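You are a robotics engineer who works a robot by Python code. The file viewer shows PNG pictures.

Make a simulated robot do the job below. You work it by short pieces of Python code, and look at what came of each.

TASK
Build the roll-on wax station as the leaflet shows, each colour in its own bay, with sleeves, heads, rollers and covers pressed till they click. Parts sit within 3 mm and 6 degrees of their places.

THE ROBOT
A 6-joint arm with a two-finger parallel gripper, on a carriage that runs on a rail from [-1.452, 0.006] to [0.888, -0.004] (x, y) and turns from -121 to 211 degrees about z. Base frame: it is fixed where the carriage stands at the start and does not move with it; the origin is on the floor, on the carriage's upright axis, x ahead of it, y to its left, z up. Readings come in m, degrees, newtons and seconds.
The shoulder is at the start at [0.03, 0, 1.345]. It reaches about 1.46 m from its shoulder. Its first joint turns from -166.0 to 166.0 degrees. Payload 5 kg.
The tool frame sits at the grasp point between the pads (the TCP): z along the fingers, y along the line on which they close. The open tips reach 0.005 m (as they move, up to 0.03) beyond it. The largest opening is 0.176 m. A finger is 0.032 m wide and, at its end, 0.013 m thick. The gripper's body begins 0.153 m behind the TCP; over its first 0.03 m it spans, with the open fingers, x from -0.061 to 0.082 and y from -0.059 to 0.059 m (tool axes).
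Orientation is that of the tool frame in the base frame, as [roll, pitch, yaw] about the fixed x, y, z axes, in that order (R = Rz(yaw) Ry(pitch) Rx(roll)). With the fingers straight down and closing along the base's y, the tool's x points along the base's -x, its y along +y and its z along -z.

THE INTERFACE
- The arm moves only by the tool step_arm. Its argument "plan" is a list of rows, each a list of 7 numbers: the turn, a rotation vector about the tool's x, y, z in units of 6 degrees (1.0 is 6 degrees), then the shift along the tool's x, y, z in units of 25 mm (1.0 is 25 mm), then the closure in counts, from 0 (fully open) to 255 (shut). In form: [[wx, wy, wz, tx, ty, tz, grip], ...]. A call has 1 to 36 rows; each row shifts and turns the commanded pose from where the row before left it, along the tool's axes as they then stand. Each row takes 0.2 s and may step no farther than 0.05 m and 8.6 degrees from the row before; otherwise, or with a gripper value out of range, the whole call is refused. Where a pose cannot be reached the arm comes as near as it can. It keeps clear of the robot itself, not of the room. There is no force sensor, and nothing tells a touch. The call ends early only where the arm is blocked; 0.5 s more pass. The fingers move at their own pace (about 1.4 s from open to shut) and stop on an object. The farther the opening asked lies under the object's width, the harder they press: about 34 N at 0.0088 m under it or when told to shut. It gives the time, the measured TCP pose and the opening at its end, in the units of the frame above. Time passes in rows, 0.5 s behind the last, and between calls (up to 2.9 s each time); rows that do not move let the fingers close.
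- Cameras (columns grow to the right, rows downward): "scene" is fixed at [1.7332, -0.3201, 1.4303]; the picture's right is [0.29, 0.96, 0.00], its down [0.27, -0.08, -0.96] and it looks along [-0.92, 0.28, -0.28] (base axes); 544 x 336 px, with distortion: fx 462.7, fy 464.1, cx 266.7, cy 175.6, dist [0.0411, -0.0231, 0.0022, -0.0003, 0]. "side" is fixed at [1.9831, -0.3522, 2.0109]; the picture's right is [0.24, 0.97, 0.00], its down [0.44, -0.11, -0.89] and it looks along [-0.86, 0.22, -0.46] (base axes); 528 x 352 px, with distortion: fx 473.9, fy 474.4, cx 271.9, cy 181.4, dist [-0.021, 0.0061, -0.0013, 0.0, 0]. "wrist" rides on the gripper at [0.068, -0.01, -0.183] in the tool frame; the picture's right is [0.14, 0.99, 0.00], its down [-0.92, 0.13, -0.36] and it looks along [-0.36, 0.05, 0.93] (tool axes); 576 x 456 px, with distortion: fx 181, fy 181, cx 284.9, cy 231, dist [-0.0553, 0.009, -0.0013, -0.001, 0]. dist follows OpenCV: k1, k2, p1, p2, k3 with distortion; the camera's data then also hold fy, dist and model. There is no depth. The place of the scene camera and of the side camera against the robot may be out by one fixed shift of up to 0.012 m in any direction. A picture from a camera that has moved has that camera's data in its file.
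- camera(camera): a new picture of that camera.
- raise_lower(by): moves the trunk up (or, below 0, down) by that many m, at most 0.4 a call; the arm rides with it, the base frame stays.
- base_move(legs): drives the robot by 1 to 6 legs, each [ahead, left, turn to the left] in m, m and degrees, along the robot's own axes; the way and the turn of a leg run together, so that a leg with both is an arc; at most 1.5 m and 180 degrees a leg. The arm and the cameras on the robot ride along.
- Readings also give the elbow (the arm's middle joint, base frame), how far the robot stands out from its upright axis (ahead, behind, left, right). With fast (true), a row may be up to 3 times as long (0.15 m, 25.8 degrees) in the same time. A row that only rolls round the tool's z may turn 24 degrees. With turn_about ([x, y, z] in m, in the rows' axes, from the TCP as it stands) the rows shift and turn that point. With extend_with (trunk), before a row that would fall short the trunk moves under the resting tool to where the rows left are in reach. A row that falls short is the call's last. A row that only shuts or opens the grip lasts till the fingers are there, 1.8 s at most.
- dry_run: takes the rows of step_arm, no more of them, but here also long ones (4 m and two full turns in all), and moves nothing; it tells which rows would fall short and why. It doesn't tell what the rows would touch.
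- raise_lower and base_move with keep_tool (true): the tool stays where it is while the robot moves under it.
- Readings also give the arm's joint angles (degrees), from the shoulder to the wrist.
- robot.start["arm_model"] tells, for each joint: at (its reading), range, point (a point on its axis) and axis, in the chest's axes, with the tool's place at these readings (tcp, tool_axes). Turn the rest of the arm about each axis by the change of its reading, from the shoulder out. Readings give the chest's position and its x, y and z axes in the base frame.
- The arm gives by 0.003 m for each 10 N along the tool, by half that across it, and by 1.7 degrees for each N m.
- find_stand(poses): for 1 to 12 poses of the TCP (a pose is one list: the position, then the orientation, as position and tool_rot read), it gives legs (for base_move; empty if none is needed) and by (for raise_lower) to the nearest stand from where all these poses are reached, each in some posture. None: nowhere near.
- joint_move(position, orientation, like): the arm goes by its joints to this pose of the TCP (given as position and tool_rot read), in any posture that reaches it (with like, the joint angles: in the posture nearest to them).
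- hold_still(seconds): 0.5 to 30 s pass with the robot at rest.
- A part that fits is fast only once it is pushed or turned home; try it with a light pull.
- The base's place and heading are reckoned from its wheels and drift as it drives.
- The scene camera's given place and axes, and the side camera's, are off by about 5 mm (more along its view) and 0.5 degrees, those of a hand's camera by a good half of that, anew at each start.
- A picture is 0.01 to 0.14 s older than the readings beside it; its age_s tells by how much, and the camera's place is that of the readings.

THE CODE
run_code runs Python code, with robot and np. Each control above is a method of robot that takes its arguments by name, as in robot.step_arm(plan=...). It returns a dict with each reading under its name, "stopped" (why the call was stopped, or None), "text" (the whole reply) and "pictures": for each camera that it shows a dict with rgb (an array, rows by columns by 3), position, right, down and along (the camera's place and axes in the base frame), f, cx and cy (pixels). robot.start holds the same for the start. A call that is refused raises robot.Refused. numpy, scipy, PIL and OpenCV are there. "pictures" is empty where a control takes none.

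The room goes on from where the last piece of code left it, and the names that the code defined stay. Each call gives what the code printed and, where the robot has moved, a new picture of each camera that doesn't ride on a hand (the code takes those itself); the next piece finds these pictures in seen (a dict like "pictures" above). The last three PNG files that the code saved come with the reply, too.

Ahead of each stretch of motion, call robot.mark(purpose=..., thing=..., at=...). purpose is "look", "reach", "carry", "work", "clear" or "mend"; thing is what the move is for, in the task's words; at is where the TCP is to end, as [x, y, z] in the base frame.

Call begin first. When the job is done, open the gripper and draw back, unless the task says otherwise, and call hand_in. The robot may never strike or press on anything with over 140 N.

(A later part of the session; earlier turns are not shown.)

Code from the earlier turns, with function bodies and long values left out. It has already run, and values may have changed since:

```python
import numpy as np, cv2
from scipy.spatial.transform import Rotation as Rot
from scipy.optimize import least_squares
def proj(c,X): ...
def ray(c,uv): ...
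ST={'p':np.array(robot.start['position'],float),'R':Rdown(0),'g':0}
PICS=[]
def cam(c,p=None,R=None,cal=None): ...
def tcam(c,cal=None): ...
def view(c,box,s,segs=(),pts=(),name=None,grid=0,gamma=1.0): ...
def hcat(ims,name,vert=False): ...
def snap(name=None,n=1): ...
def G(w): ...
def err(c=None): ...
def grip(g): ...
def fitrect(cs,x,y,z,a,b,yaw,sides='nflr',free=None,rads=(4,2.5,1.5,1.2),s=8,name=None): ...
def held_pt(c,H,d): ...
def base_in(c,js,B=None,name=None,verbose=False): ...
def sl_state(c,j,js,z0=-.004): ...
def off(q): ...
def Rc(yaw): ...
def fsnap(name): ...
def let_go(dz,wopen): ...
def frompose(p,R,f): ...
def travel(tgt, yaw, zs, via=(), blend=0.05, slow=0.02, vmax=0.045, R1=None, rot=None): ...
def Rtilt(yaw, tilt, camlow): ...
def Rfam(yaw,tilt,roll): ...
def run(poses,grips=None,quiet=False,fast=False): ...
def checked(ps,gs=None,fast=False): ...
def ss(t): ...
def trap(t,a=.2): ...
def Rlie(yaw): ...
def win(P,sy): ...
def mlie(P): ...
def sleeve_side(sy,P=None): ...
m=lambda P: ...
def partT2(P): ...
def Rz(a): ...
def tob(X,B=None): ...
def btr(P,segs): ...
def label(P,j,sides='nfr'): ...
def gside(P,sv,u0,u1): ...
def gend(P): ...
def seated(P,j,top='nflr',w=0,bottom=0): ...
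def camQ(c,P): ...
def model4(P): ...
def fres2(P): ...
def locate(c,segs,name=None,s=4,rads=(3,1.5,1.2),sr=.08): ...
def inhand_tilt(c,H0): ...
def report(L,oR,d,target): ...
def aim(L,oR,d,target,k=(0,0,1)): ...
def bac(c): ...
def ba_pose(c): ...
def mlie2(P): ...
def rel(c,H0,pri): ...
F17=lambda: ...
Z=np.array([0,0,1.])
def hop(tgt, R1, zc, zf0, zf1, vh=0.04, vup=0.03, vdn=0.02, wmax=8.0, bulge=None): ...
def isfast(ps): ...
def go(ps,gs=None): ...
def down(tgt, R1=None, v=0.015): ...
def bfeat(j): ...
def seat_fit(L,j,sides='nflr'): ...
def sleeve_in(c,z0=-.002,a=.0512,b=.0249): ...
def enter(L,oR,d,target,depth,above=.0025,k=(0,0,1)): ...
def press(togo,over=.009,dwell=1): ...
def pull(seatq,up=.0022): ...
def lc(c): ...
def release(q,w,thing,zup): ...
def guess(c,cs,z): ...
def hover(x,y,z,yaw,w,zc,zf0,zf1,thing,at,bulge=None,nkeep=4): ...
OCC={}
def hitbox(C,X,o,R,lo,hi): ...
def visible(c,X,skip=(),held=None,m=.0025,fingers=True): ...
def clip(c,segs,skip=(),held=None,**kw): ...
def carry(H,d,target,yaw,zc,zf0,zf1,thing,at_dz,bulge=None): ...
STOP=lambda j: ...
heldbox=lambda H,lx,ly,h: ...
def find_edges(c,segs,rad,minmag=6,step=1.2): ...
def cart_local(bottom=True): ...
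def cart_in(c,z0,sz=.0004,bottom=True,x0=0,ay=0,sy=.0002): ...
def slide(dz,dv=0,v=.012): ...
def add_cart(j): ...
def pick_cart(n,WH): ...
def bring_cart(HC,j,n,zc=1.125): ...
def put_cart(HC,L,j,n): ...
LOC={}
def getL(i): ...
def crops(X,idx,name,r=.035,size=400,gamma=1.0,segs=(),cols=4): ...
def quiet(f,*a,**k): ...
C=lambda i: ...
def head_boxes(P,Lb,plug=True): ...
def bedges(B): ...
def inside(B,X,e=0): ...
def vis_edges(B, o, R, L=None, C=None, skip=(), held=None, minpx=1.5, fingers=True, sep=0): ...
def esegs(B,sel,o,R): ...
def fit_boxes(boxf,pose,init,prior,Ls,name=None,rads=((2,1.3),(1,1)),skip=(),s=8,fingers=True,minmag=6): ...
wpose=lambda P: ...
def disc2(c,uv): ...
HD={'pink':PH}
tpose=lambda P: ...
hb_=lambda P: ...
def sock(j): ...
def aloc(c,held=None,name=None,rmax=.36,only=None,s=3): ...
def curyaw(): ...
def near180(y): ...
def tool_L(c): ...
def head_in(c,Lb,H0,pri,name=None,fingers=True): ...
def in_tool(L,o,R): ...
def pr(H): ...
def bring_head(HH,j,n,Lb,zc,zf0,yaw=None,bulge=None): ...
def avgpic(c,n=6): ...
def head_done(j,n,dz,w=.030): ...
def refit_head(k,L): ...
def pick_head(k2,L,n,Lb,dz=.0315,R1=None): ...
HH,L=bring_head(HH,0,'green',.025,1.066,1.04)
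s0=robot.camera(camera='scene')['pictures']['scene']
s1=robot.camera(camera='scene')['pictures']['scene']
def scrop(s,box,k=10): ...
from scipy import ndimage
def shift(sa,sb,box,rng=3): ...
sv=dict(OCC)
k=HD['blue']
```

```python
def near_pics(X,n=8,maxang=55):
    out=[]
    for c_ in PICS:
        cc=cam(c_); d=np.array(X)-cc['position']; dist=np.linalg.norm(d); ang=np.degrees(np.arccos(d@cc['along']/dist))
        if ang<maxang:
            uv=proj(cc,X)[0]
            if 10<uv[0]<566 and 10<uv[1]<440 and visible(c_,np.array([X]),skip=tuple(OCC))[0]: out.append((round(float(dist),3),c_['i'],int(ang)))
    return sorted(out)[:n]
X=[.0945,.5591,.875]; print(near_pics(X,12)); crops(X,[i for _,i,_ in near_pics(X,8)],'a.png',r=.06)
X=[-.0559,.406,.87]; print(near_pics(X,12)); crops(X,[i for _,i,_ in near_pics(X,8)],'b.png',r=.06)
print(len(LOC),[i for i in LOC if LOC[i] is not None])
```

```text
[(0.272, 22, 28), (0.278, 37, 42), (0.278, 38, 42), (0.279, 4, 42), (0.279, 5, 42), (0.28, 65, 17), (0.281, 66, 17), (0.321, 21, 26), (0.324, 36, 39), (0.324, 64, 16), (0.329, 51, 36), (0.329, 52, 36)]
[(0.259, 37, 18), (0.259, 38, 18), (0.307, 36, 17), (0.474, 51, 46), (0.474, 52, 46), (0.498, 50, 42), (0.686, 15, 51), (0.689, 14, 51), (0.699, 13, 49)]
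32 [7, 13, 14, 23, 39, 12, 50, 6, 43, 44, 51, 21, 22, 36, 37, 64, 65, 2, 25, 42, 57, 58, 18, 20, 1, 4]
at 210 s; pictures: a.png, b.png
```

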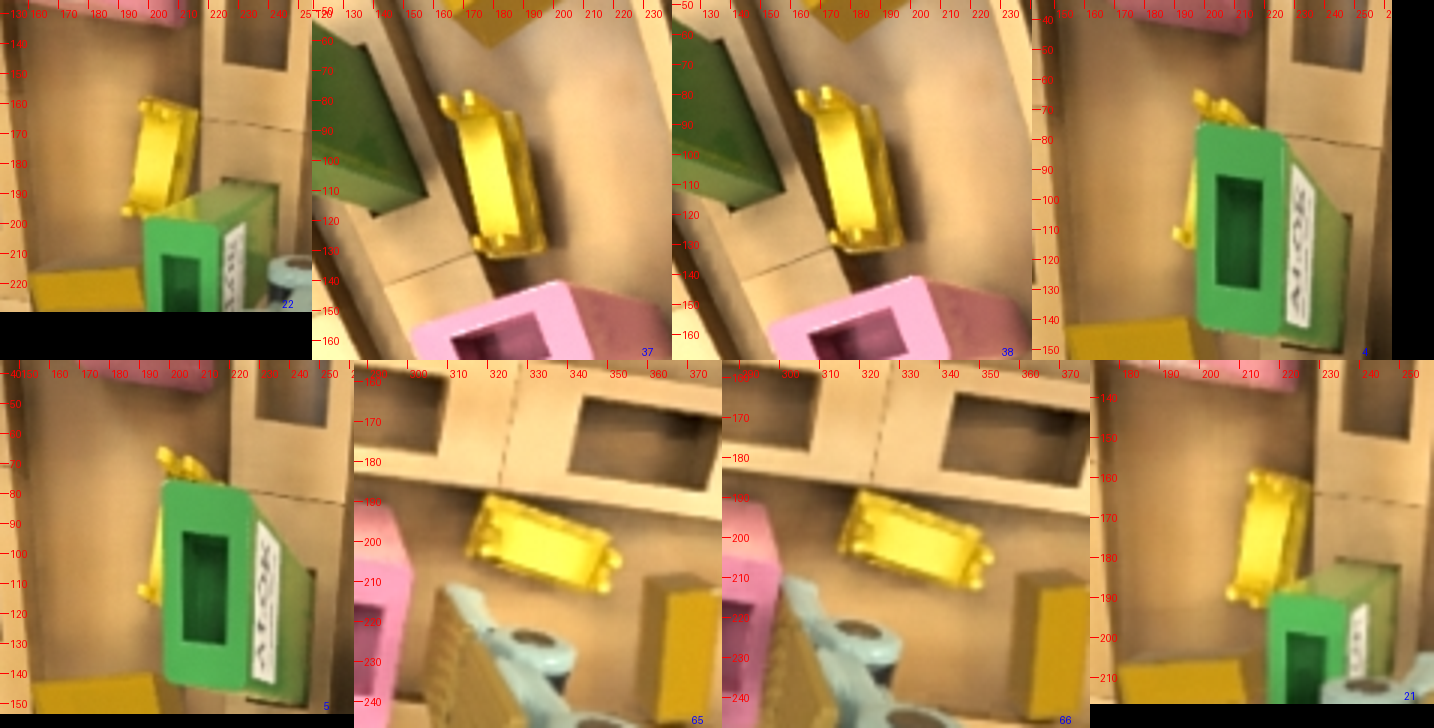

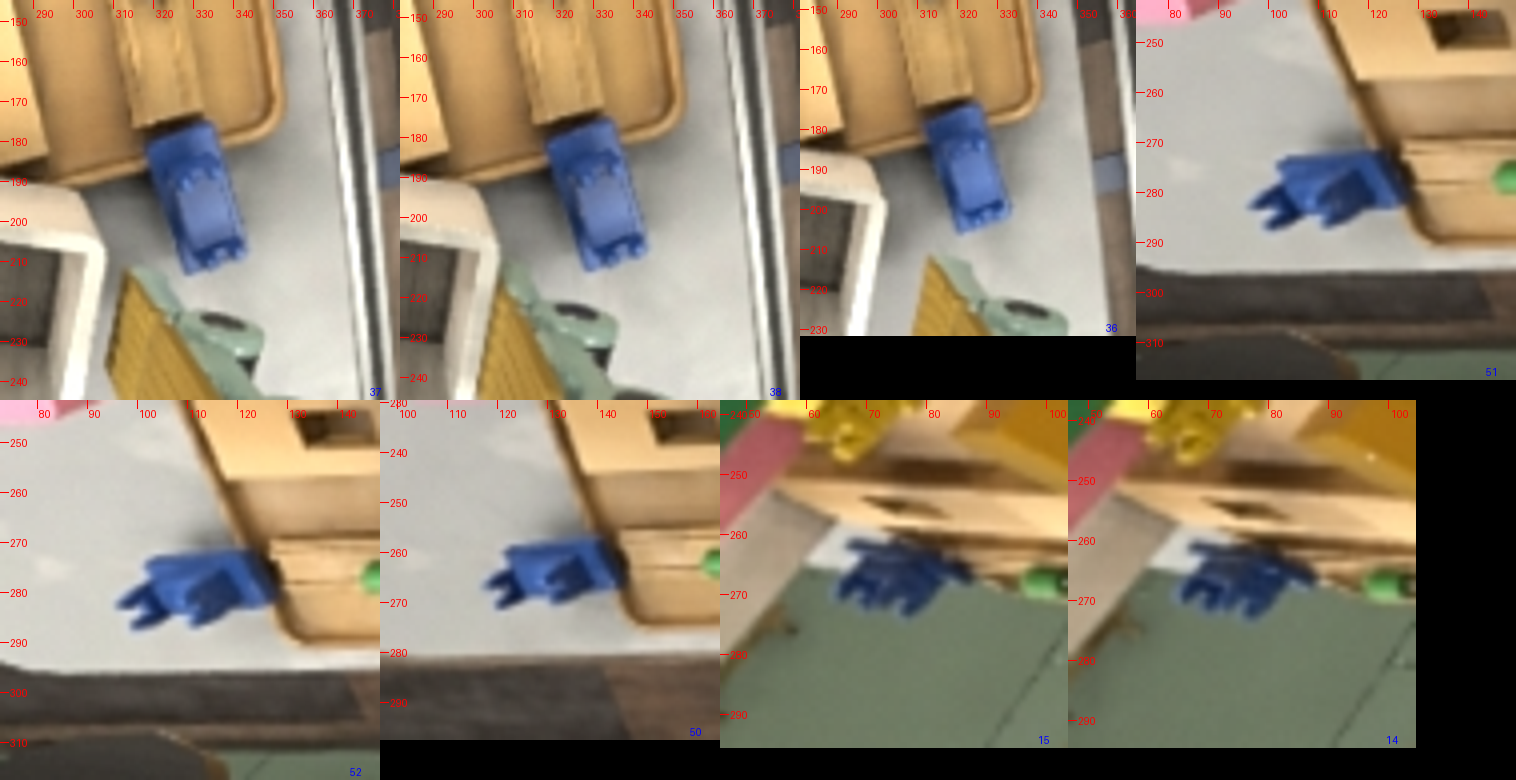

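```python
k=HD['yellow']
WH=hover(k['x'],k['y'],k['z']+.067,k['yaw']+180,.025,1.075,1.06,.97,'yellow head',[k['x'],k['y'],k['z']+.0344])
L=aloc(WH,name='a.png'); k2=refit_head(k,L)
print({a:round(float(b),4) for a,b in k2.items() if a in('x','y','z','yaw','tx','ty')})
view(cam(L),(235,170,345,290),8,name='b.png');
```

```text
t 214.8 cmd [0.0957 0.5596 0.9386] err mm [-1.9 -0.9  0.4] rot err [-0.2   0.02  0.75] g 219.0 w 0.0244 stop None
23 [-6.7, 58.5, 0.0, 89.1, 0.0, 32.4, -28.6]
pic 88 hover yellow head p [0.0955 0.5579 0.9385] -cmd mm [-0.3 -1.7 -0. ] rot [-0.05 -0.16  0.73] w 0.0244
n 479 med px 0.1 x=-0.0016(0.0001) y=0.0005(0.0001) z=0.0005(0.0002) a=-0.0538(0.0566) b=-0.0001(0.0598) c=0.0112(0.0277)
  located: true-cmd mm [-1.86 -1.21  0.49]
n 193 med px 0.29 x=0.0950(0.0002) y=0.5591(0.0001) z=0.8699(0.0003) yaw=-10.9231(0.3418)
{'x': 0.095, 'y': 0.5591, 'z': 0.8699, 'yaw': -10.9231, 'tx': 0.1297, 'ty': 0.5087}
at 215 s; pictures: scene, side, a.png, d.png, b.png
```

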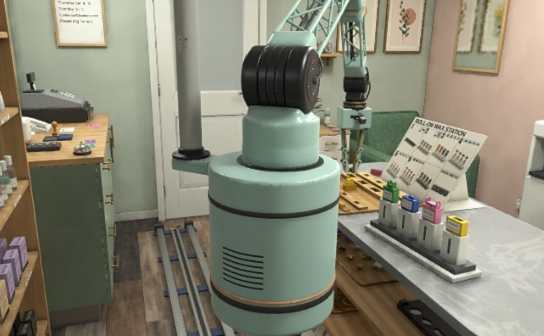

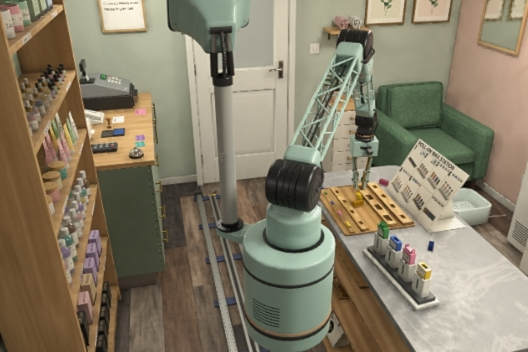

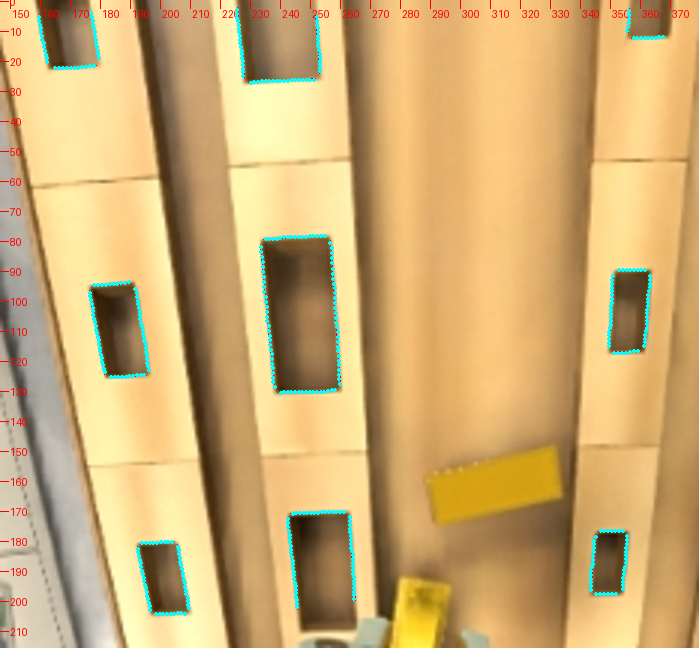

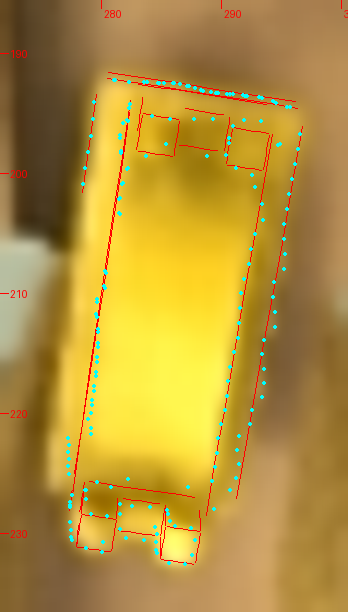

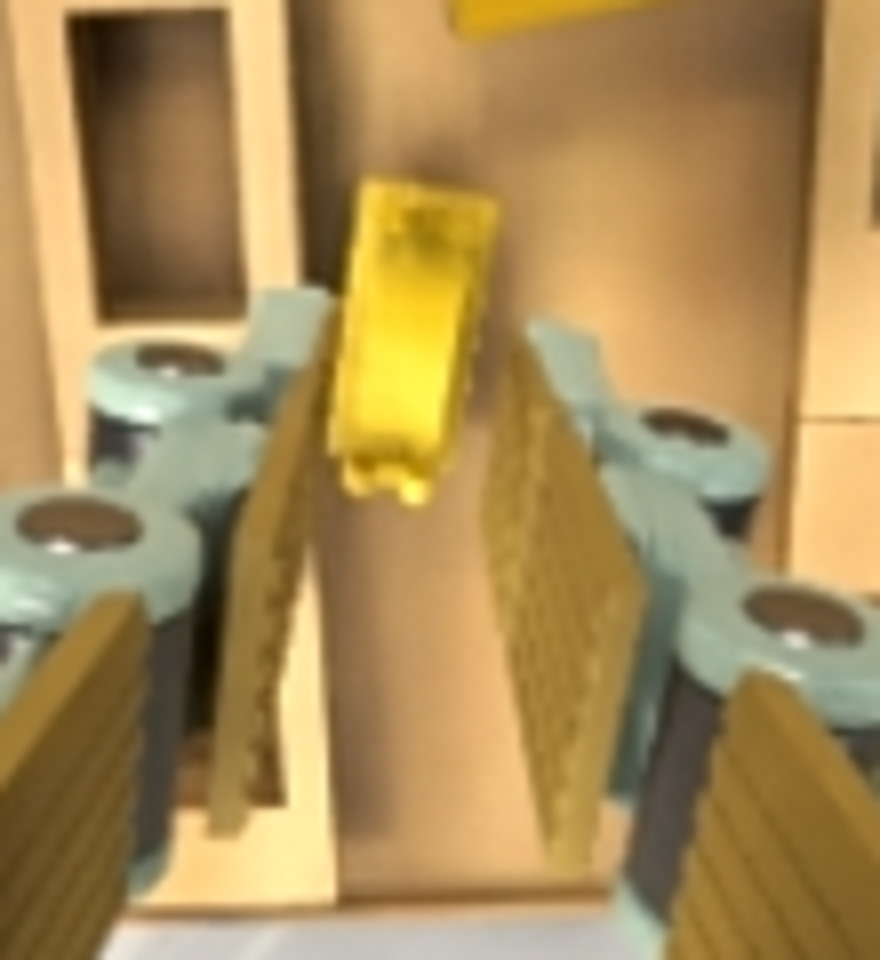

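```python
o,R=tpose(k2); R1=Rc(near180(k2['yaw'])); t=o+Z*.0343; e0=err(L)[2]
go(down(t-err(L),R1,v=.009))
c0=snap('around yellow head'); L=aloc(c0); H0=in_tool(L,o,R); pr(H0); print('resist',(err(L)[2]-e0)*1e3)
H0=head_in(c0,.0495,H0,dict(x=.001,y=.001,z=.0003,az=.5),'a.png'); pr(H0)
view(cam(L),(255,185,320,260),12,name='b.png');
```

```text
t 216.4 cmd [0.0968 0.5603 0.9037] err mm [-0.9 -0.7  0.8] rot err [-0.22 -0.08  0.72] g 219.0 w 0.0244 stop None
pic 89 around yellow head p [0.0963 0.5583 0.9029] -cmd mm [-0.6 -2.  -0.8] rot [-0.01 -0.19  0.45] w 0.0244
n 429 med px 0.1 x=-0.0011(0.0001) y=0.0011(0.0001) z=0.0003(0.0002) a=-0.0965(0.0569) b=0.0237(0.0653) c=0.0949(0.0295)
  located: true-cmd mm [-1.66 -0.94 -0.49]
  in tool {'x': -0.24, 'y': 0.31, 'z': 33.32, 'ax': 0.11, 'ay': -0.67, 'az': 0.44}
resist -0.9772728266808084
n 228 med px 0.3 x=-0.0003(0.0002) y=0.0003(0.0001) z=0.0333(0.0003) az=0.3154(0.2540)
  in tool {'x': -0.29, 'y': 0.33, 'z': 33.34, 'ax': 0.11, 'ay': -0.67, 'az': 0.32}
at 216 s; pictures: scene, side, a.png, b.png
```

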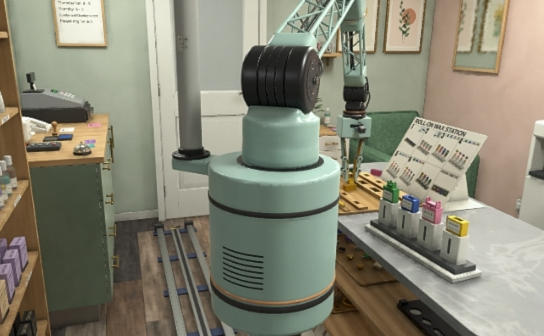

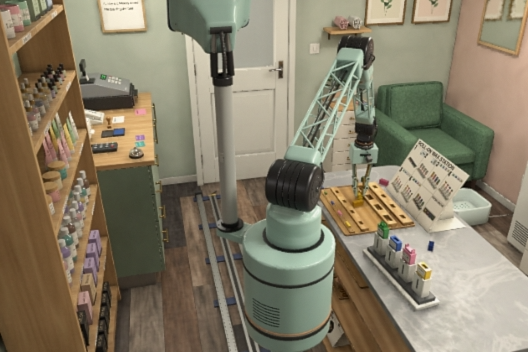

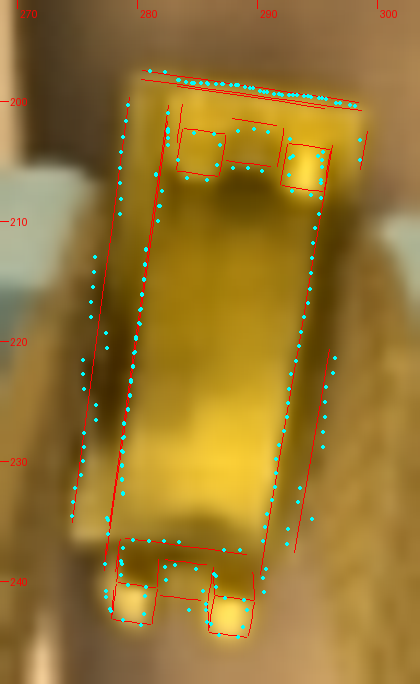

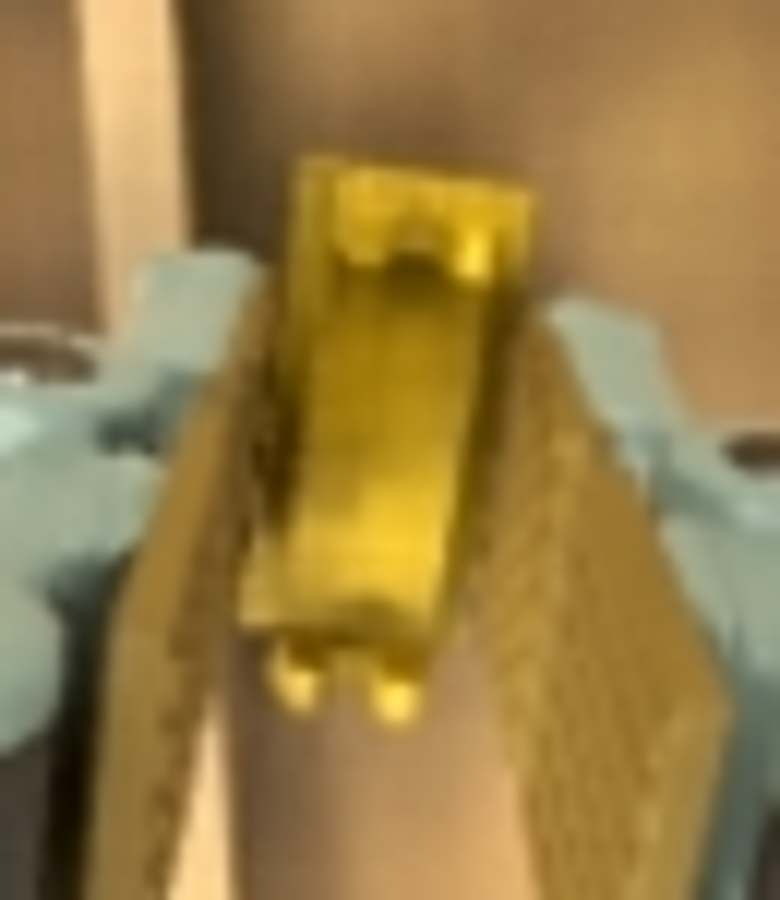

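```python
grip(255); c=snap('held yellow head'); print(c['w'])
HH=head_in(c,.0495,dict(H0,y=0,az=0,ax=0),dict(x=.001,y=.0002,z=.0003,ay=.4,ax=.5),'d.png'); pr(HH)
L=aloc(c,heldbox(HH,.05,.024,.005))
hcat([view(c0,(255,185,320,260),10),view(c,(255,185,320,260),10)],'e.png');
```

```text
t 217.2 cmd [0.0968 0.5603 0.9037] err mm [-0.9 -0.7  1.2] rot err [-0.12 -0.1   0.72] g 255 w 0.0 stop None
pic 90 held yellow head p [0.0963 0.5582 0.9032] -cmd mm [-0.5 -2.1 -0.5] rot [ 0.01 -0.17  0.45] w 0.0
0.0
n 72 med px 0.46 x=-0.0002(0.0002) y=-0.0002(0.0002) z=0.0334(0.0003) ay=-0.5467(0.3497) ax=-0.2182(0.4432)
  in tool {'x': -0.21, 'y': -0.24, 'z': 33.35, 'ax': -0.22, 'ay': -0.55, 'az': 0.0}
n 431 med px 0.09 x=-0.0010(0.0001) y=0.0010(0.0001) z=0.0006(0.0002) a=-0.0841(0.0574) b=0.0181(0.0654) c=0.1022(0.0308)
  located: true-cmd mm [-1.55 -1.08  0.04]
at 217 s; pictures: scene, side, d.png, e.png
```

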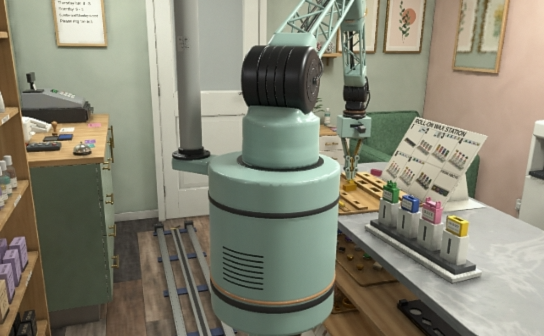

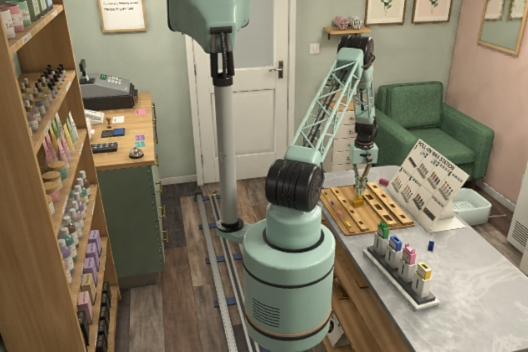

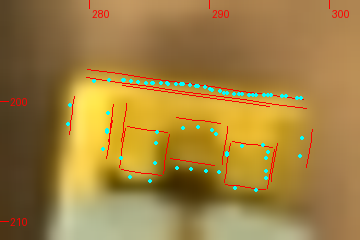

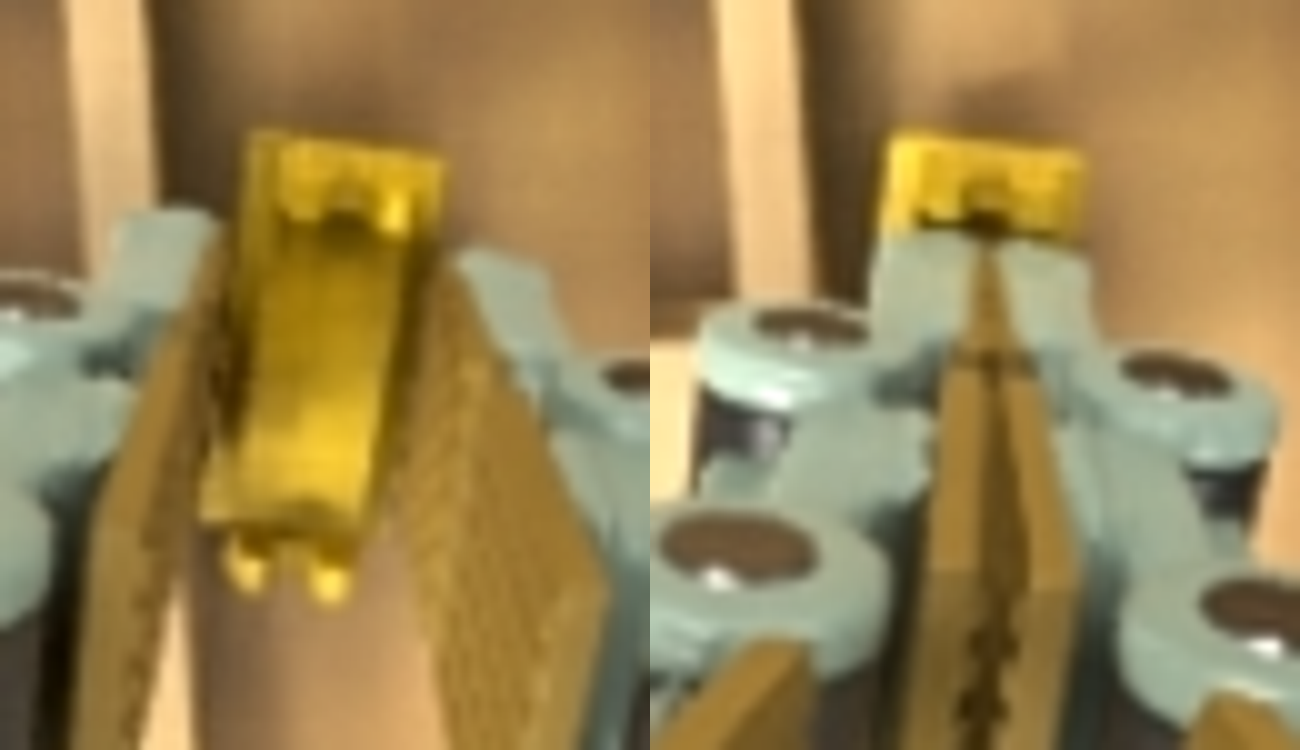

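```python
ws={}
for c_ in PICS: ws.setdefault(round(c_['w'],3),[]).append(c_['i'])
print(sorted(ws.items()))
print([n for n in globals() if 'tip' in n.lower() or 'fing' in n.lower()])
ims=[view(PICS[i],(170,180,400,400),4) for i in (90,89,0)]
hcat(ims[:2],'a.png'); view(PICS[0],(0,100,576,456),3,name='b.png');
```

```text
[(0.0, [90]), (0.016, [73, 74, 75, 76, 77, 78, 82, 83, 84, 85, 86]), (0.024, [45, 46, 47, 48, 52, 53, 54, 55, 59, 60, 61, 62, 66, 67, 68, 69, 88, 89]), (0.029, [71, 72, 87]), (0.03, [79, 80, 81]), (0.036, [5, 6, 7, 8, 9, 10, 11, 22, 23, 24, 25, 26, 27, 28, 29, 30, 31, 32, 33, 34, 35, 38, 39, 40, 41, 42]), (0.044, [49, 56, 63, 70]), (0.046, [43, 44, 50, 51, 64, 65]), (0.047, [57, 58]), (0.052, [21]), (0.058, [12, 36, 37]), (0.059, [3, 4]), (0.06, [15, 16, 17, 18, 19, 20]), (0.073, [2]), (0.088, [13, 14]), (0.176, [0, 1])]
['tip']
at 217 s; pictures: a.png, b.png
```

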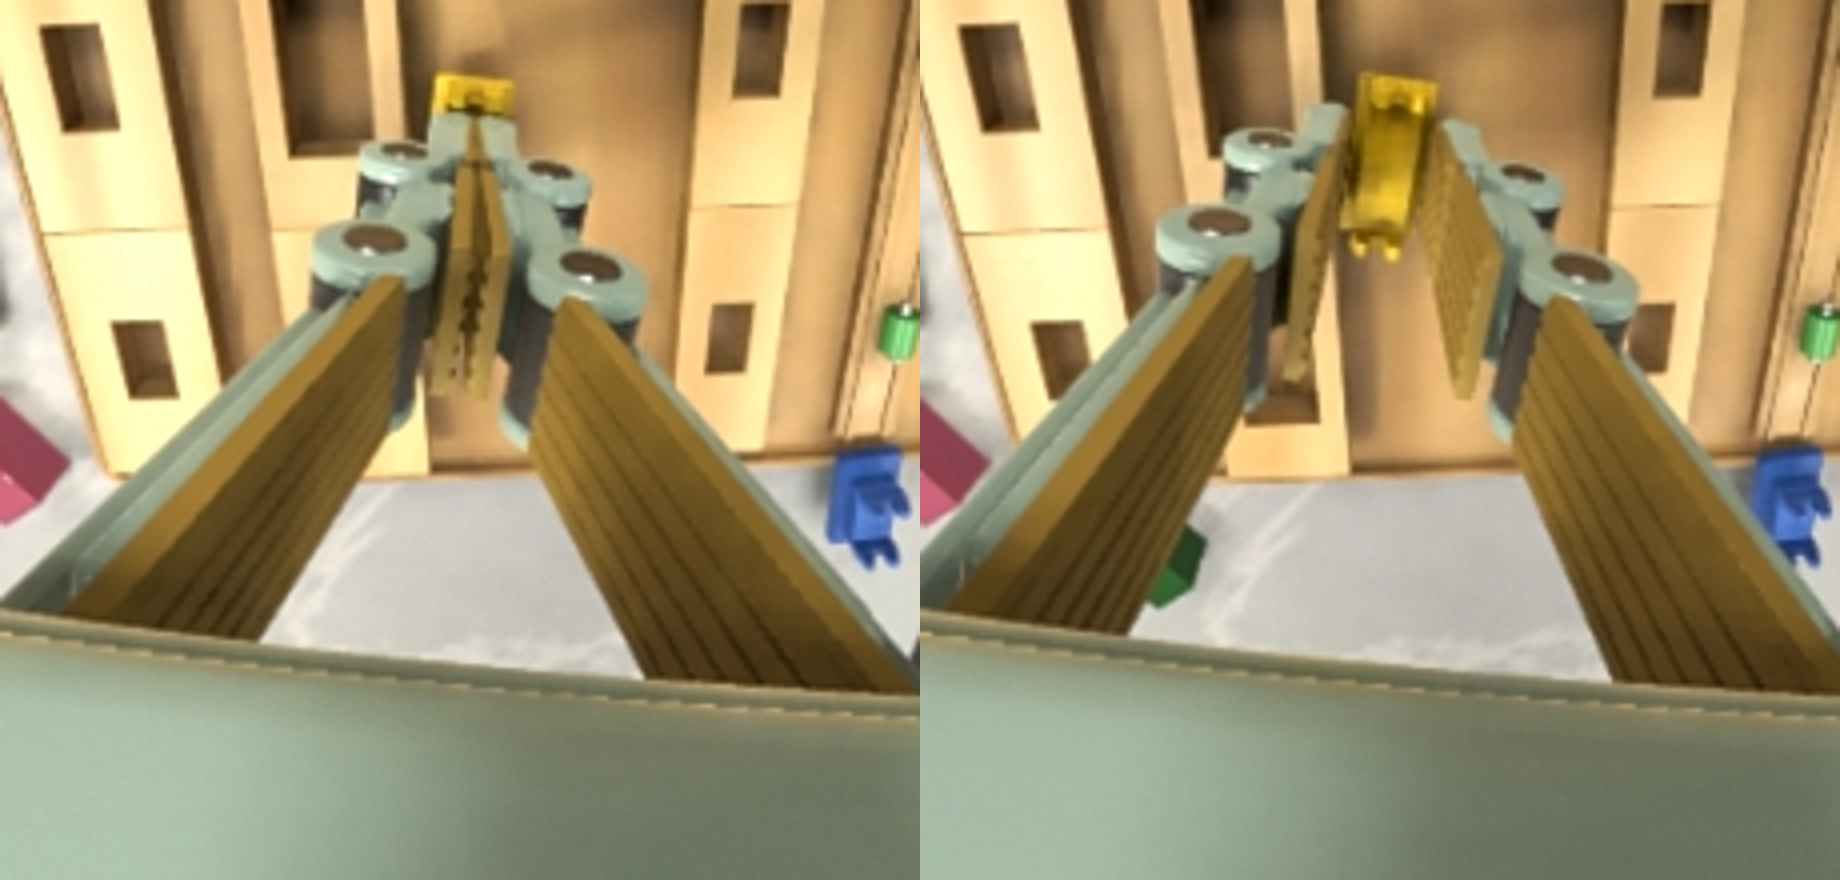

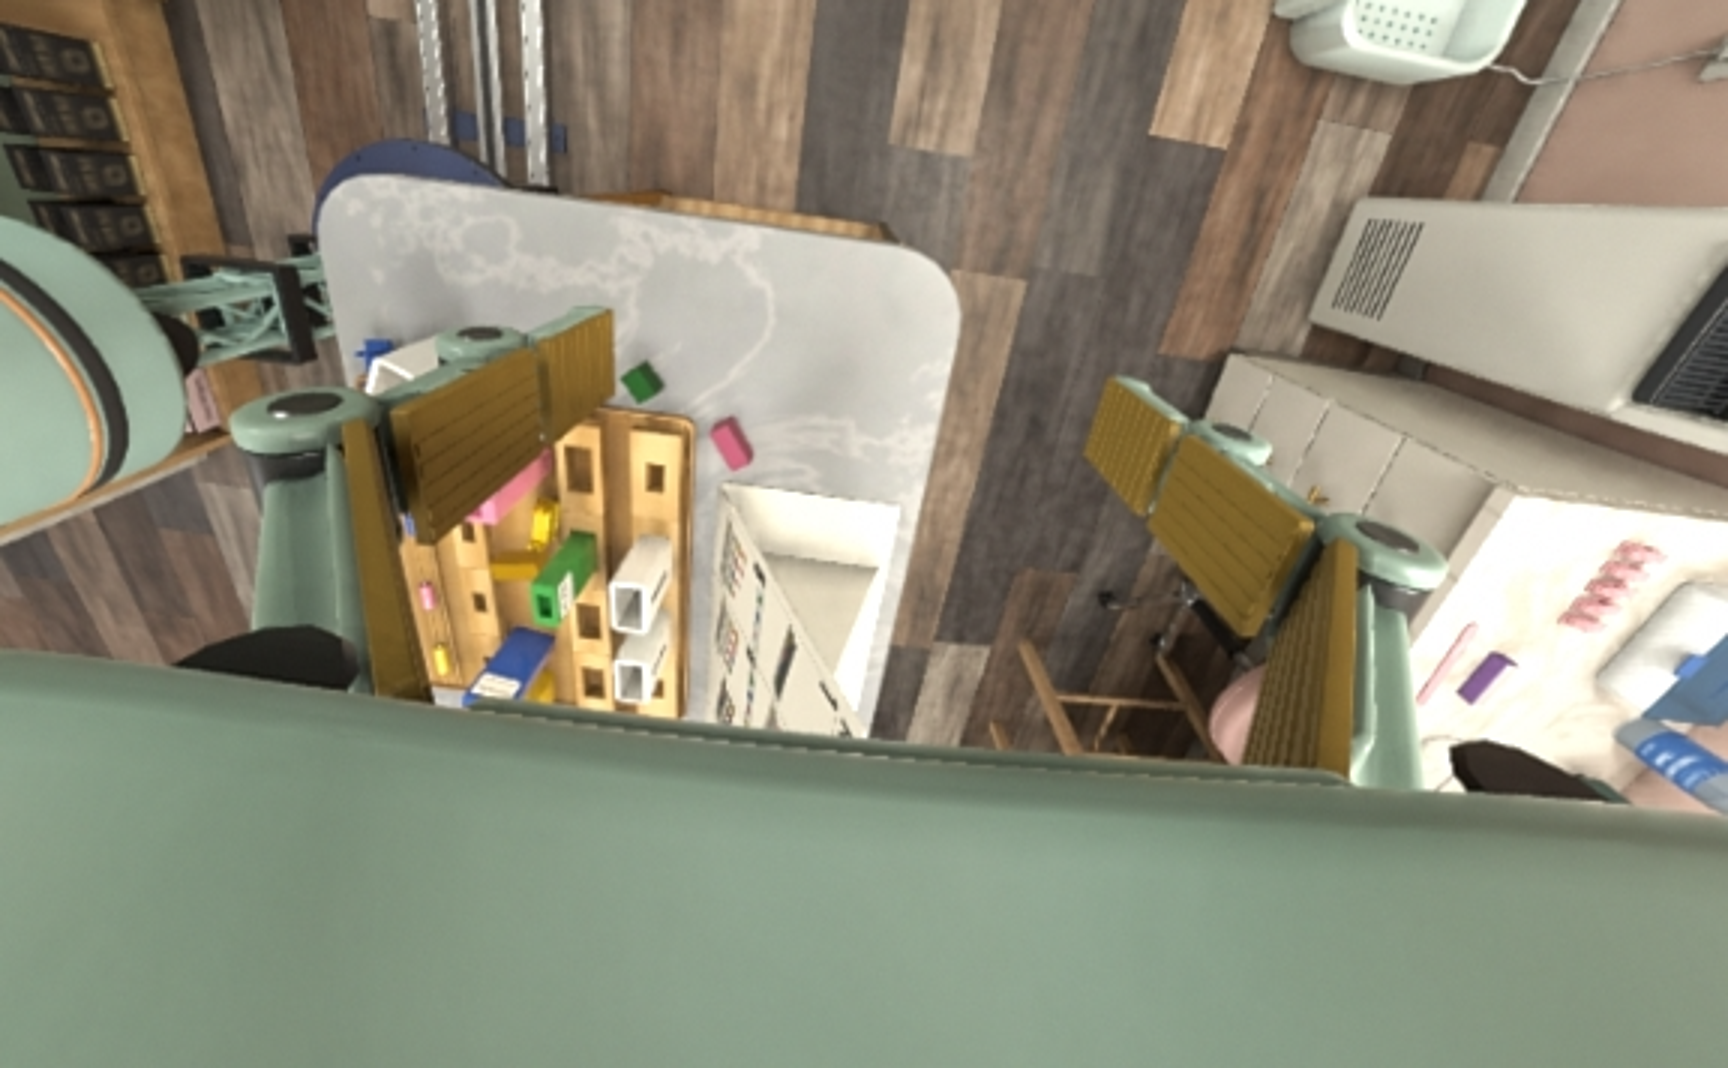

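```python
def onx(c,uv,x):
    cc=tcam(c); d=ray(cc,uv)[0]; return cc['position']+d*(x-cc['position'][0])/d[0]
def ony(c,uv,y):
    cc=tcam(c); d=ray(cc,uv)[0]; return cc['position']+d*(y-cc['position'][1])/d[1]
print(ony(PICS[0],(203.7,203),-.088),ony(PICS[0],(370.7,225.6),.088))
print('far corner',ony(PICS[0],(204.3,231.3),-.088),ony(PICS[0],(361.5,251.5),.088))
print('disc',onx(PICS[0],(159.3,210.8),.018),onx(PICS[0],(409.5,243.2),.018))
idx=[90,82,89,81,38,65,37,2,13,0]; ims=[]; 
for i in idx:
    c_=PICS[i]; cc=tcam(c_); w=c_['w']; z=.029 if w<.1 else .005
    row=[]
    for s in(-1,1):
        uv=proj(cc,[.016,s*(w/2+.012),z-.02])[0]; b=np.round([uv[0]-20,uv[1]-14,uv[0]+20,uv[1]+14]).astype(int)
        row.append(view(cc,tuple(b),9,grid=5))
    ims.append(hcat(row,'tmp.jpg'))
hcat([hcat(ims[k:k+2],'tmp.jpg') for k in range(0,10,2)],'a.png',vert=True);
```

```text
[ 0.0157 -0.088   0.0011] [ 0.0166  0.088  -0.0021]
far corner [-0.0158 -0.088   0.0008] [-0.0153  0.088  -0.0008]
disc [ 0.018  -0.1038 -0.0456] [ 0.018   0.1034 -0.0444]
at 217 s; pictures: a.png
```

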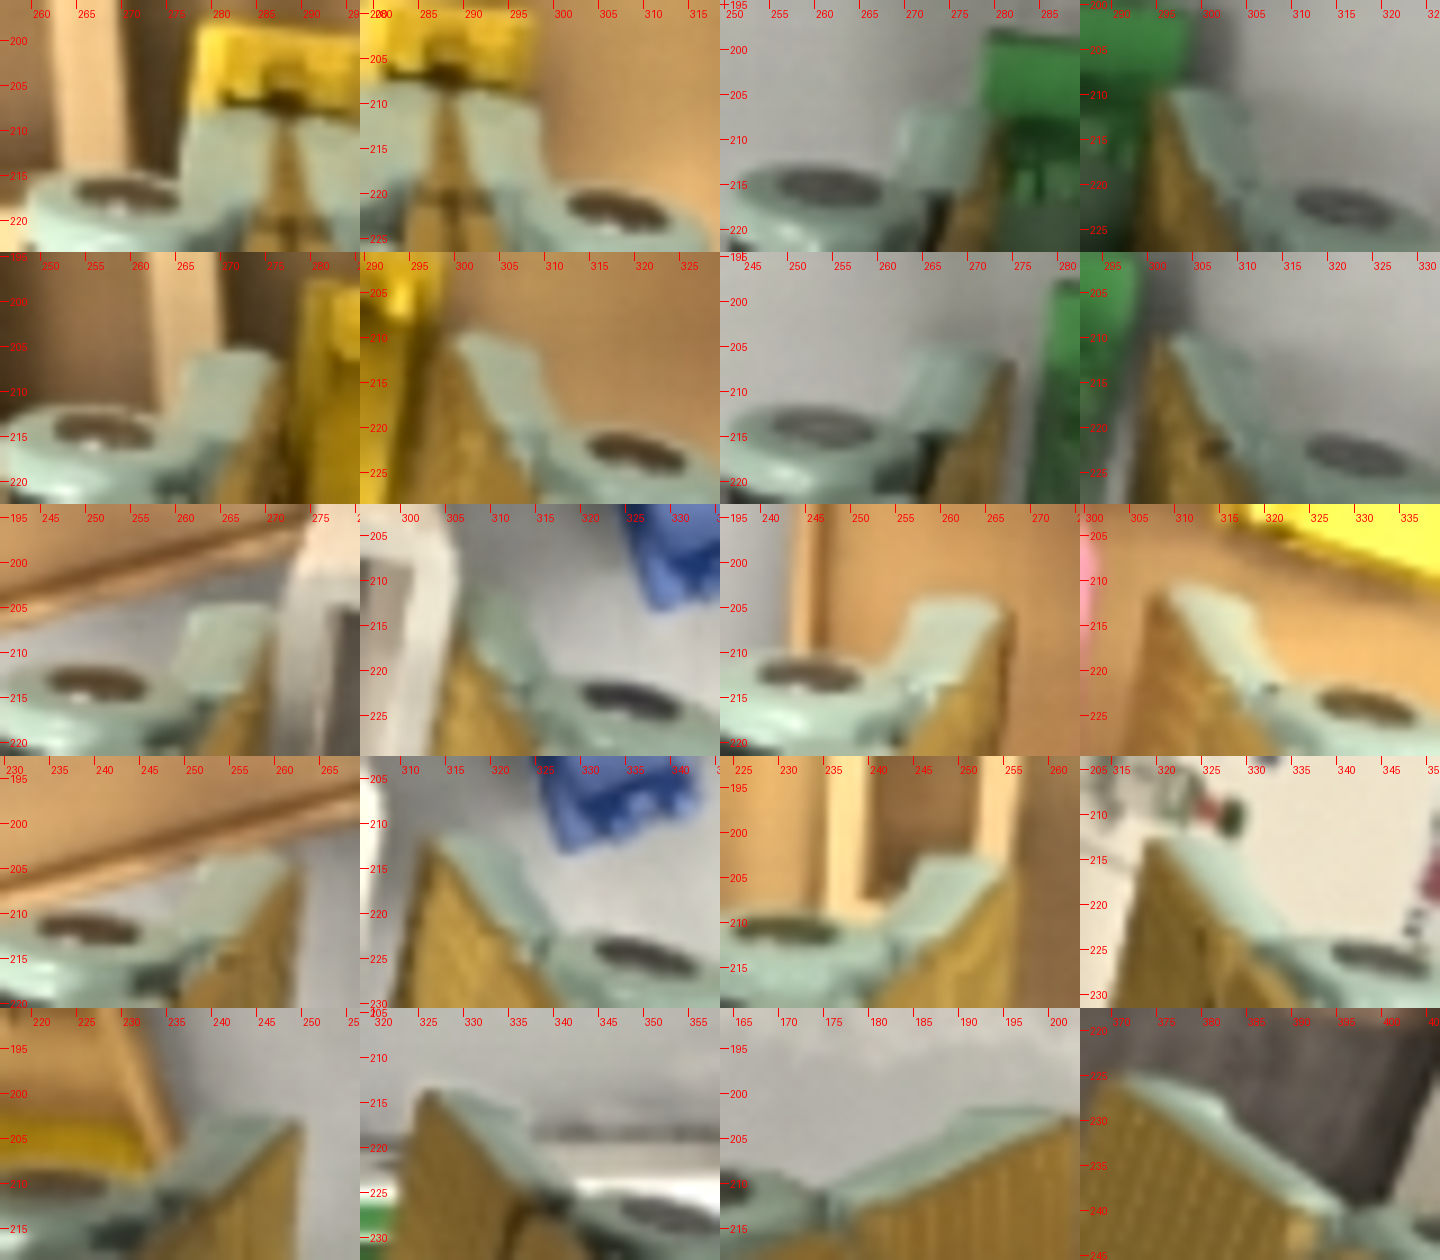

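```python
def disc(c_,uv):
    A=np.asarray(c_['rgb']).astype(float); uv=np.array(uv,float)
    g=A[...,1]-A[...,0]*.5  # teal is high, the disc low
    for it in range(4):
        yy,xx=np.mgrid[int(uv[1])-6:int(uv[1])+8,int(uv[0])-10:int(uv[0])+12]
        dx,dy=xx-uv[0],yy-uv[1]; u=dx*.99+dy*.14; v=-dx*.14+dy*.99
        e=(u/7.5)**2+(v/3.1)**2; gg=g[yy,xx]; hi=np.median(gg[(e>.8)&(e<1.25)]); lo=np.median(gg[e<.15])
        wt=np.clip((hi-gg)/(hi-lo),0,1)*(e<1.0); wt[wt<.25]=0
        uv=np.array([(wt*xx).sum(),(wt*yy).sum()])/wt.sum()
    return uv
for i in [90,82,73,89,88,81,72,38,22,65,44,21,37,3,2,13,0]:
    c_=PICS[i]; cc=tcam(c_); w=c_['w']; z=-.02 if w<.1 else -.045; out=[]
    for s in(-1,1):
        uv=disc(c_,proj(cc,[.018,s*(w/2+.016),z])[0]); out.append(onx(c_,uv,.018))
    out=np.array(out)*1e3; print(i,w,'c',np.round([-out[0,1]-w*500,out[1,1]-w*500],1),'z',np.round(out[:,2],1),round(out[:,2].mean(),1))
```

```text
90 0.0 c [16.6 16.6] z [-21.9 -22.8] -22.3
82 0.0159 c [17.2 16.9] z [-22.5 -22.5] -22.5
73 0.0161 c [17.2 16.6] z [-22.2 -21.9] -22.1
89 0.0244 c [18.3 17.5] z [-17.6 -19.7] -18.7
88 0.0244 c [17.5 17.5] z [-21. -20.] -20.5
81 0.0301 c [17.3 17. ] z [-21.6 -21.3] -21.4
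72 0.0293 c [17.6 17. ] z [-21.1 -20.9] -21.0
38 0.0359 c [17.  16.6] z [-20.5 -20.6] -20.5
22 0.0363 c [17.3 16.3] z [-17.2 -20.4] -18.8
65 0.0458 c [17.6 18. ] z [-17.1 -18.6] -17.8
44 0.0461 c [17.2 17.6] z [-20.  -18.5] -19.2
21 0.0524 c [17.4 17. ] z [-19.1 -20.2] -19.7
37 0.0582 c [17.3 16.6] z [-19.8 -20.5] -20.2
3 0.0588 c [18.1 16.9] z [-16.5 -20.4] -18.4
2 0.0727 c [18.6 17.1] z [-18.4 -20.8] -19.6
13 0.088 c [17.7 15.8] z [-21.5 -23.6] -22.5
0 0.1761 c [15.5 15.8] z [-44.8 -44.5] -44.7
at 217 s; pictures: none, as the robot has not moved
```

```python
robot.mark(purpose='mend',thing='yellow head',at=[.095,.559,.8997])
q=ST['p'].copy(); Q=ST['R'].copy()
run([(q,Q),(q-Z*.002,Q),(q-Z*.0038,Q)],G(.025))
c0=snap('around yellow head 2'); L=aloc(c0); print(L['p'],np.degrees(Rot.from_matrix(L['R']@L['Rc'].T).as_rotvec())); H0=in_tool(L,o,R); pr(H0)
H0=head_in(c0,.0495,H0,dict(x=.001,y=.001,z=.0003,az=.5),'a.png'); pr(H0)
view(cam(L),(255,185,320,260),12,name='b.png');
```

```text
t 218.5 cmd [0.0968 0.5603 0.8999] err mm [-1.  -1.5  3.9] rot err [ 0.19 -0.06  0.62] g 219.0 w 0.0257 stop None
pic 91 around yellow head 2 p [0.0964 0.5608 0.9037] -cmd mm [-0.4  0.5  3.8] rot [ 0.38 -0.28  0.54] w 0.0257
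n 429 med px 0.1 x=-0.0008(0.0001) y=-0.0010(0.0001) z=-0.0003(0.0002) a=-0.1131(0.0572) b=0.0371(0.0654) c=0.0701(0.0287)
  located: true-cmd mm [-1.15 -0.42  3.51]
[0.0957 0.5599 0.9034] [ 0.2638 -0.2374  0.6106]
  in tool {'x': -0.65, 'y': 1.14, 'z': 33.52, 'ax': -0.27, 'ay': -0.67, 'az': 0.51}
n 144 med px 0.38 x=-0.0001(0.0002) y=-0.0003(0.0001) z=0.0335(0.0003) az=0.6093(0.2858)
  in tool {'x': -0.14, 'y': -0.25, 'z': 33.49, 'ax': -0.27, 'ay': -0.67, 'az': 0.61}
at 219 s; pictures: scene, side, a.png, b.png
```

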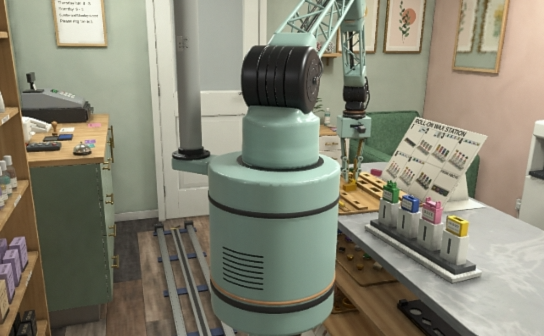

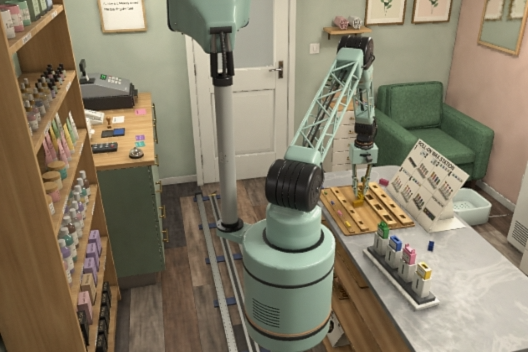

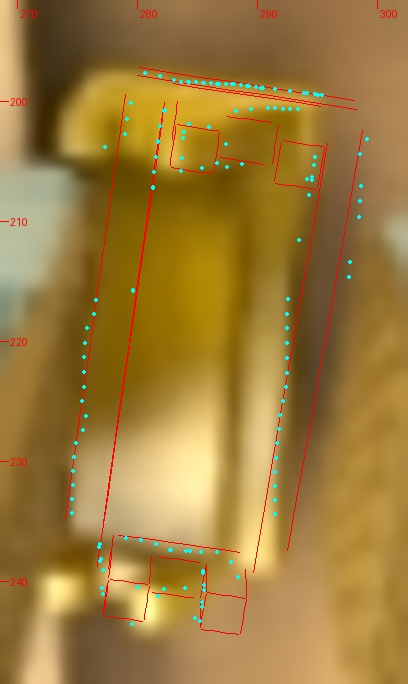

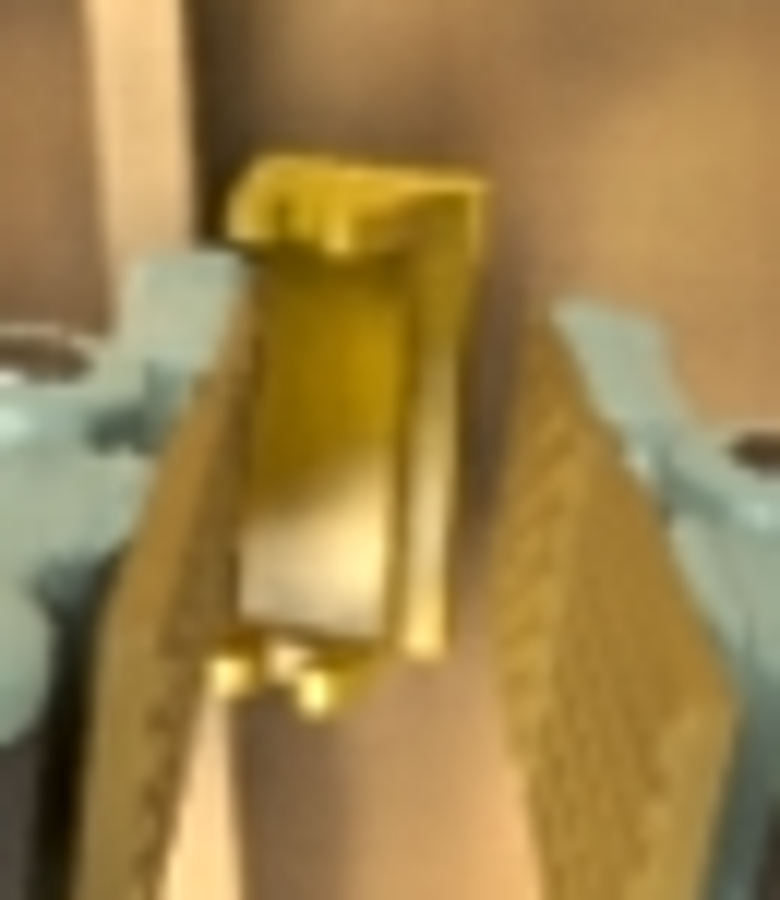

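```python
best=[]
for tx in(-10,-16,-22):
  for dyaw in(0,5):
    init=dict(k2,tx=tx,yaw=k2['yaw']+dyaw,y=k2['y']+.0145*np.sin(np.radians(-tx)),z=k2['z']+.0057*np.sin(np.radians(-tx))-.0145*(1-np.cos(np.radians(tx)))); init.pop('_E',None)
    P_=fit_boxes(hb_,tpose,init,dict(x=.001,y=.002,z=.0004,yaw=3,tx=4),[L],None,rads=((2.5,2),(1.5,1.2),(1,1)),fingers=True); best.append(P_)
ims=[]
for P_ in best:
    B=hb_(P_); o_,R_=tpose(P_); sg=esegs(B,vis_edges(B,o_,R_,C=cam(L)['position']),o_,R_); ims.append(view(cam(L),(268,192,304,250),11,sg))
hcat([hcat(ims[:3],'tmp.jpg'),hcat(ims[3:],'tmp.jpg')],'a.png',vert=True)
hcat([scrop(seen['scene'],(330,160,375,200),14),scrop(seen['side'],(340,175,380,215),14)],'b.png');
```

```text
n 175 med px 0.4 x=0.0958(0.0002) y=0.5620(0.0001) z=0.8707(0.0004) yaw=-14.3026(0.3390) tx=-6.0058(0.8502)
n 203 med px 0.51 x=0.0956(0.0002) y=0.5603(0.0001) z=0.8708(0.0004) yaw=-11.3413(0.3433) tx=-14.1395(0.7884)
n 219 med px 0.29 x=0.0967(0.0002) y=0.5643(0.0001) z=0.8709(0.0004) yaw=-6.5971(0.3113) tx=-15.0015(0.7390)
n 217 med px 0.28 x=0.0967(0.0002) y=0.5643(0.0001) z=0.8709(0.0004) yaw=-6.3848(0.3102) tx=-14.8118(0.7363)
n 218 med px 0.28 x=0.0967(0.0002) y=0.5642(0.0001) z=0.8709(0.0004) yaw=-6.6091(0.3162) tx=-15.4770(0.7561)
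n 219 med px 0.28 x=0.0967(0.0002) y=0.5642(0.0001) z=0.8709(0.0004) yaw=-6.4893(0.3149) tx=-15.4446(0.7544)
at 219 s; pictures: a.png, b.png
```

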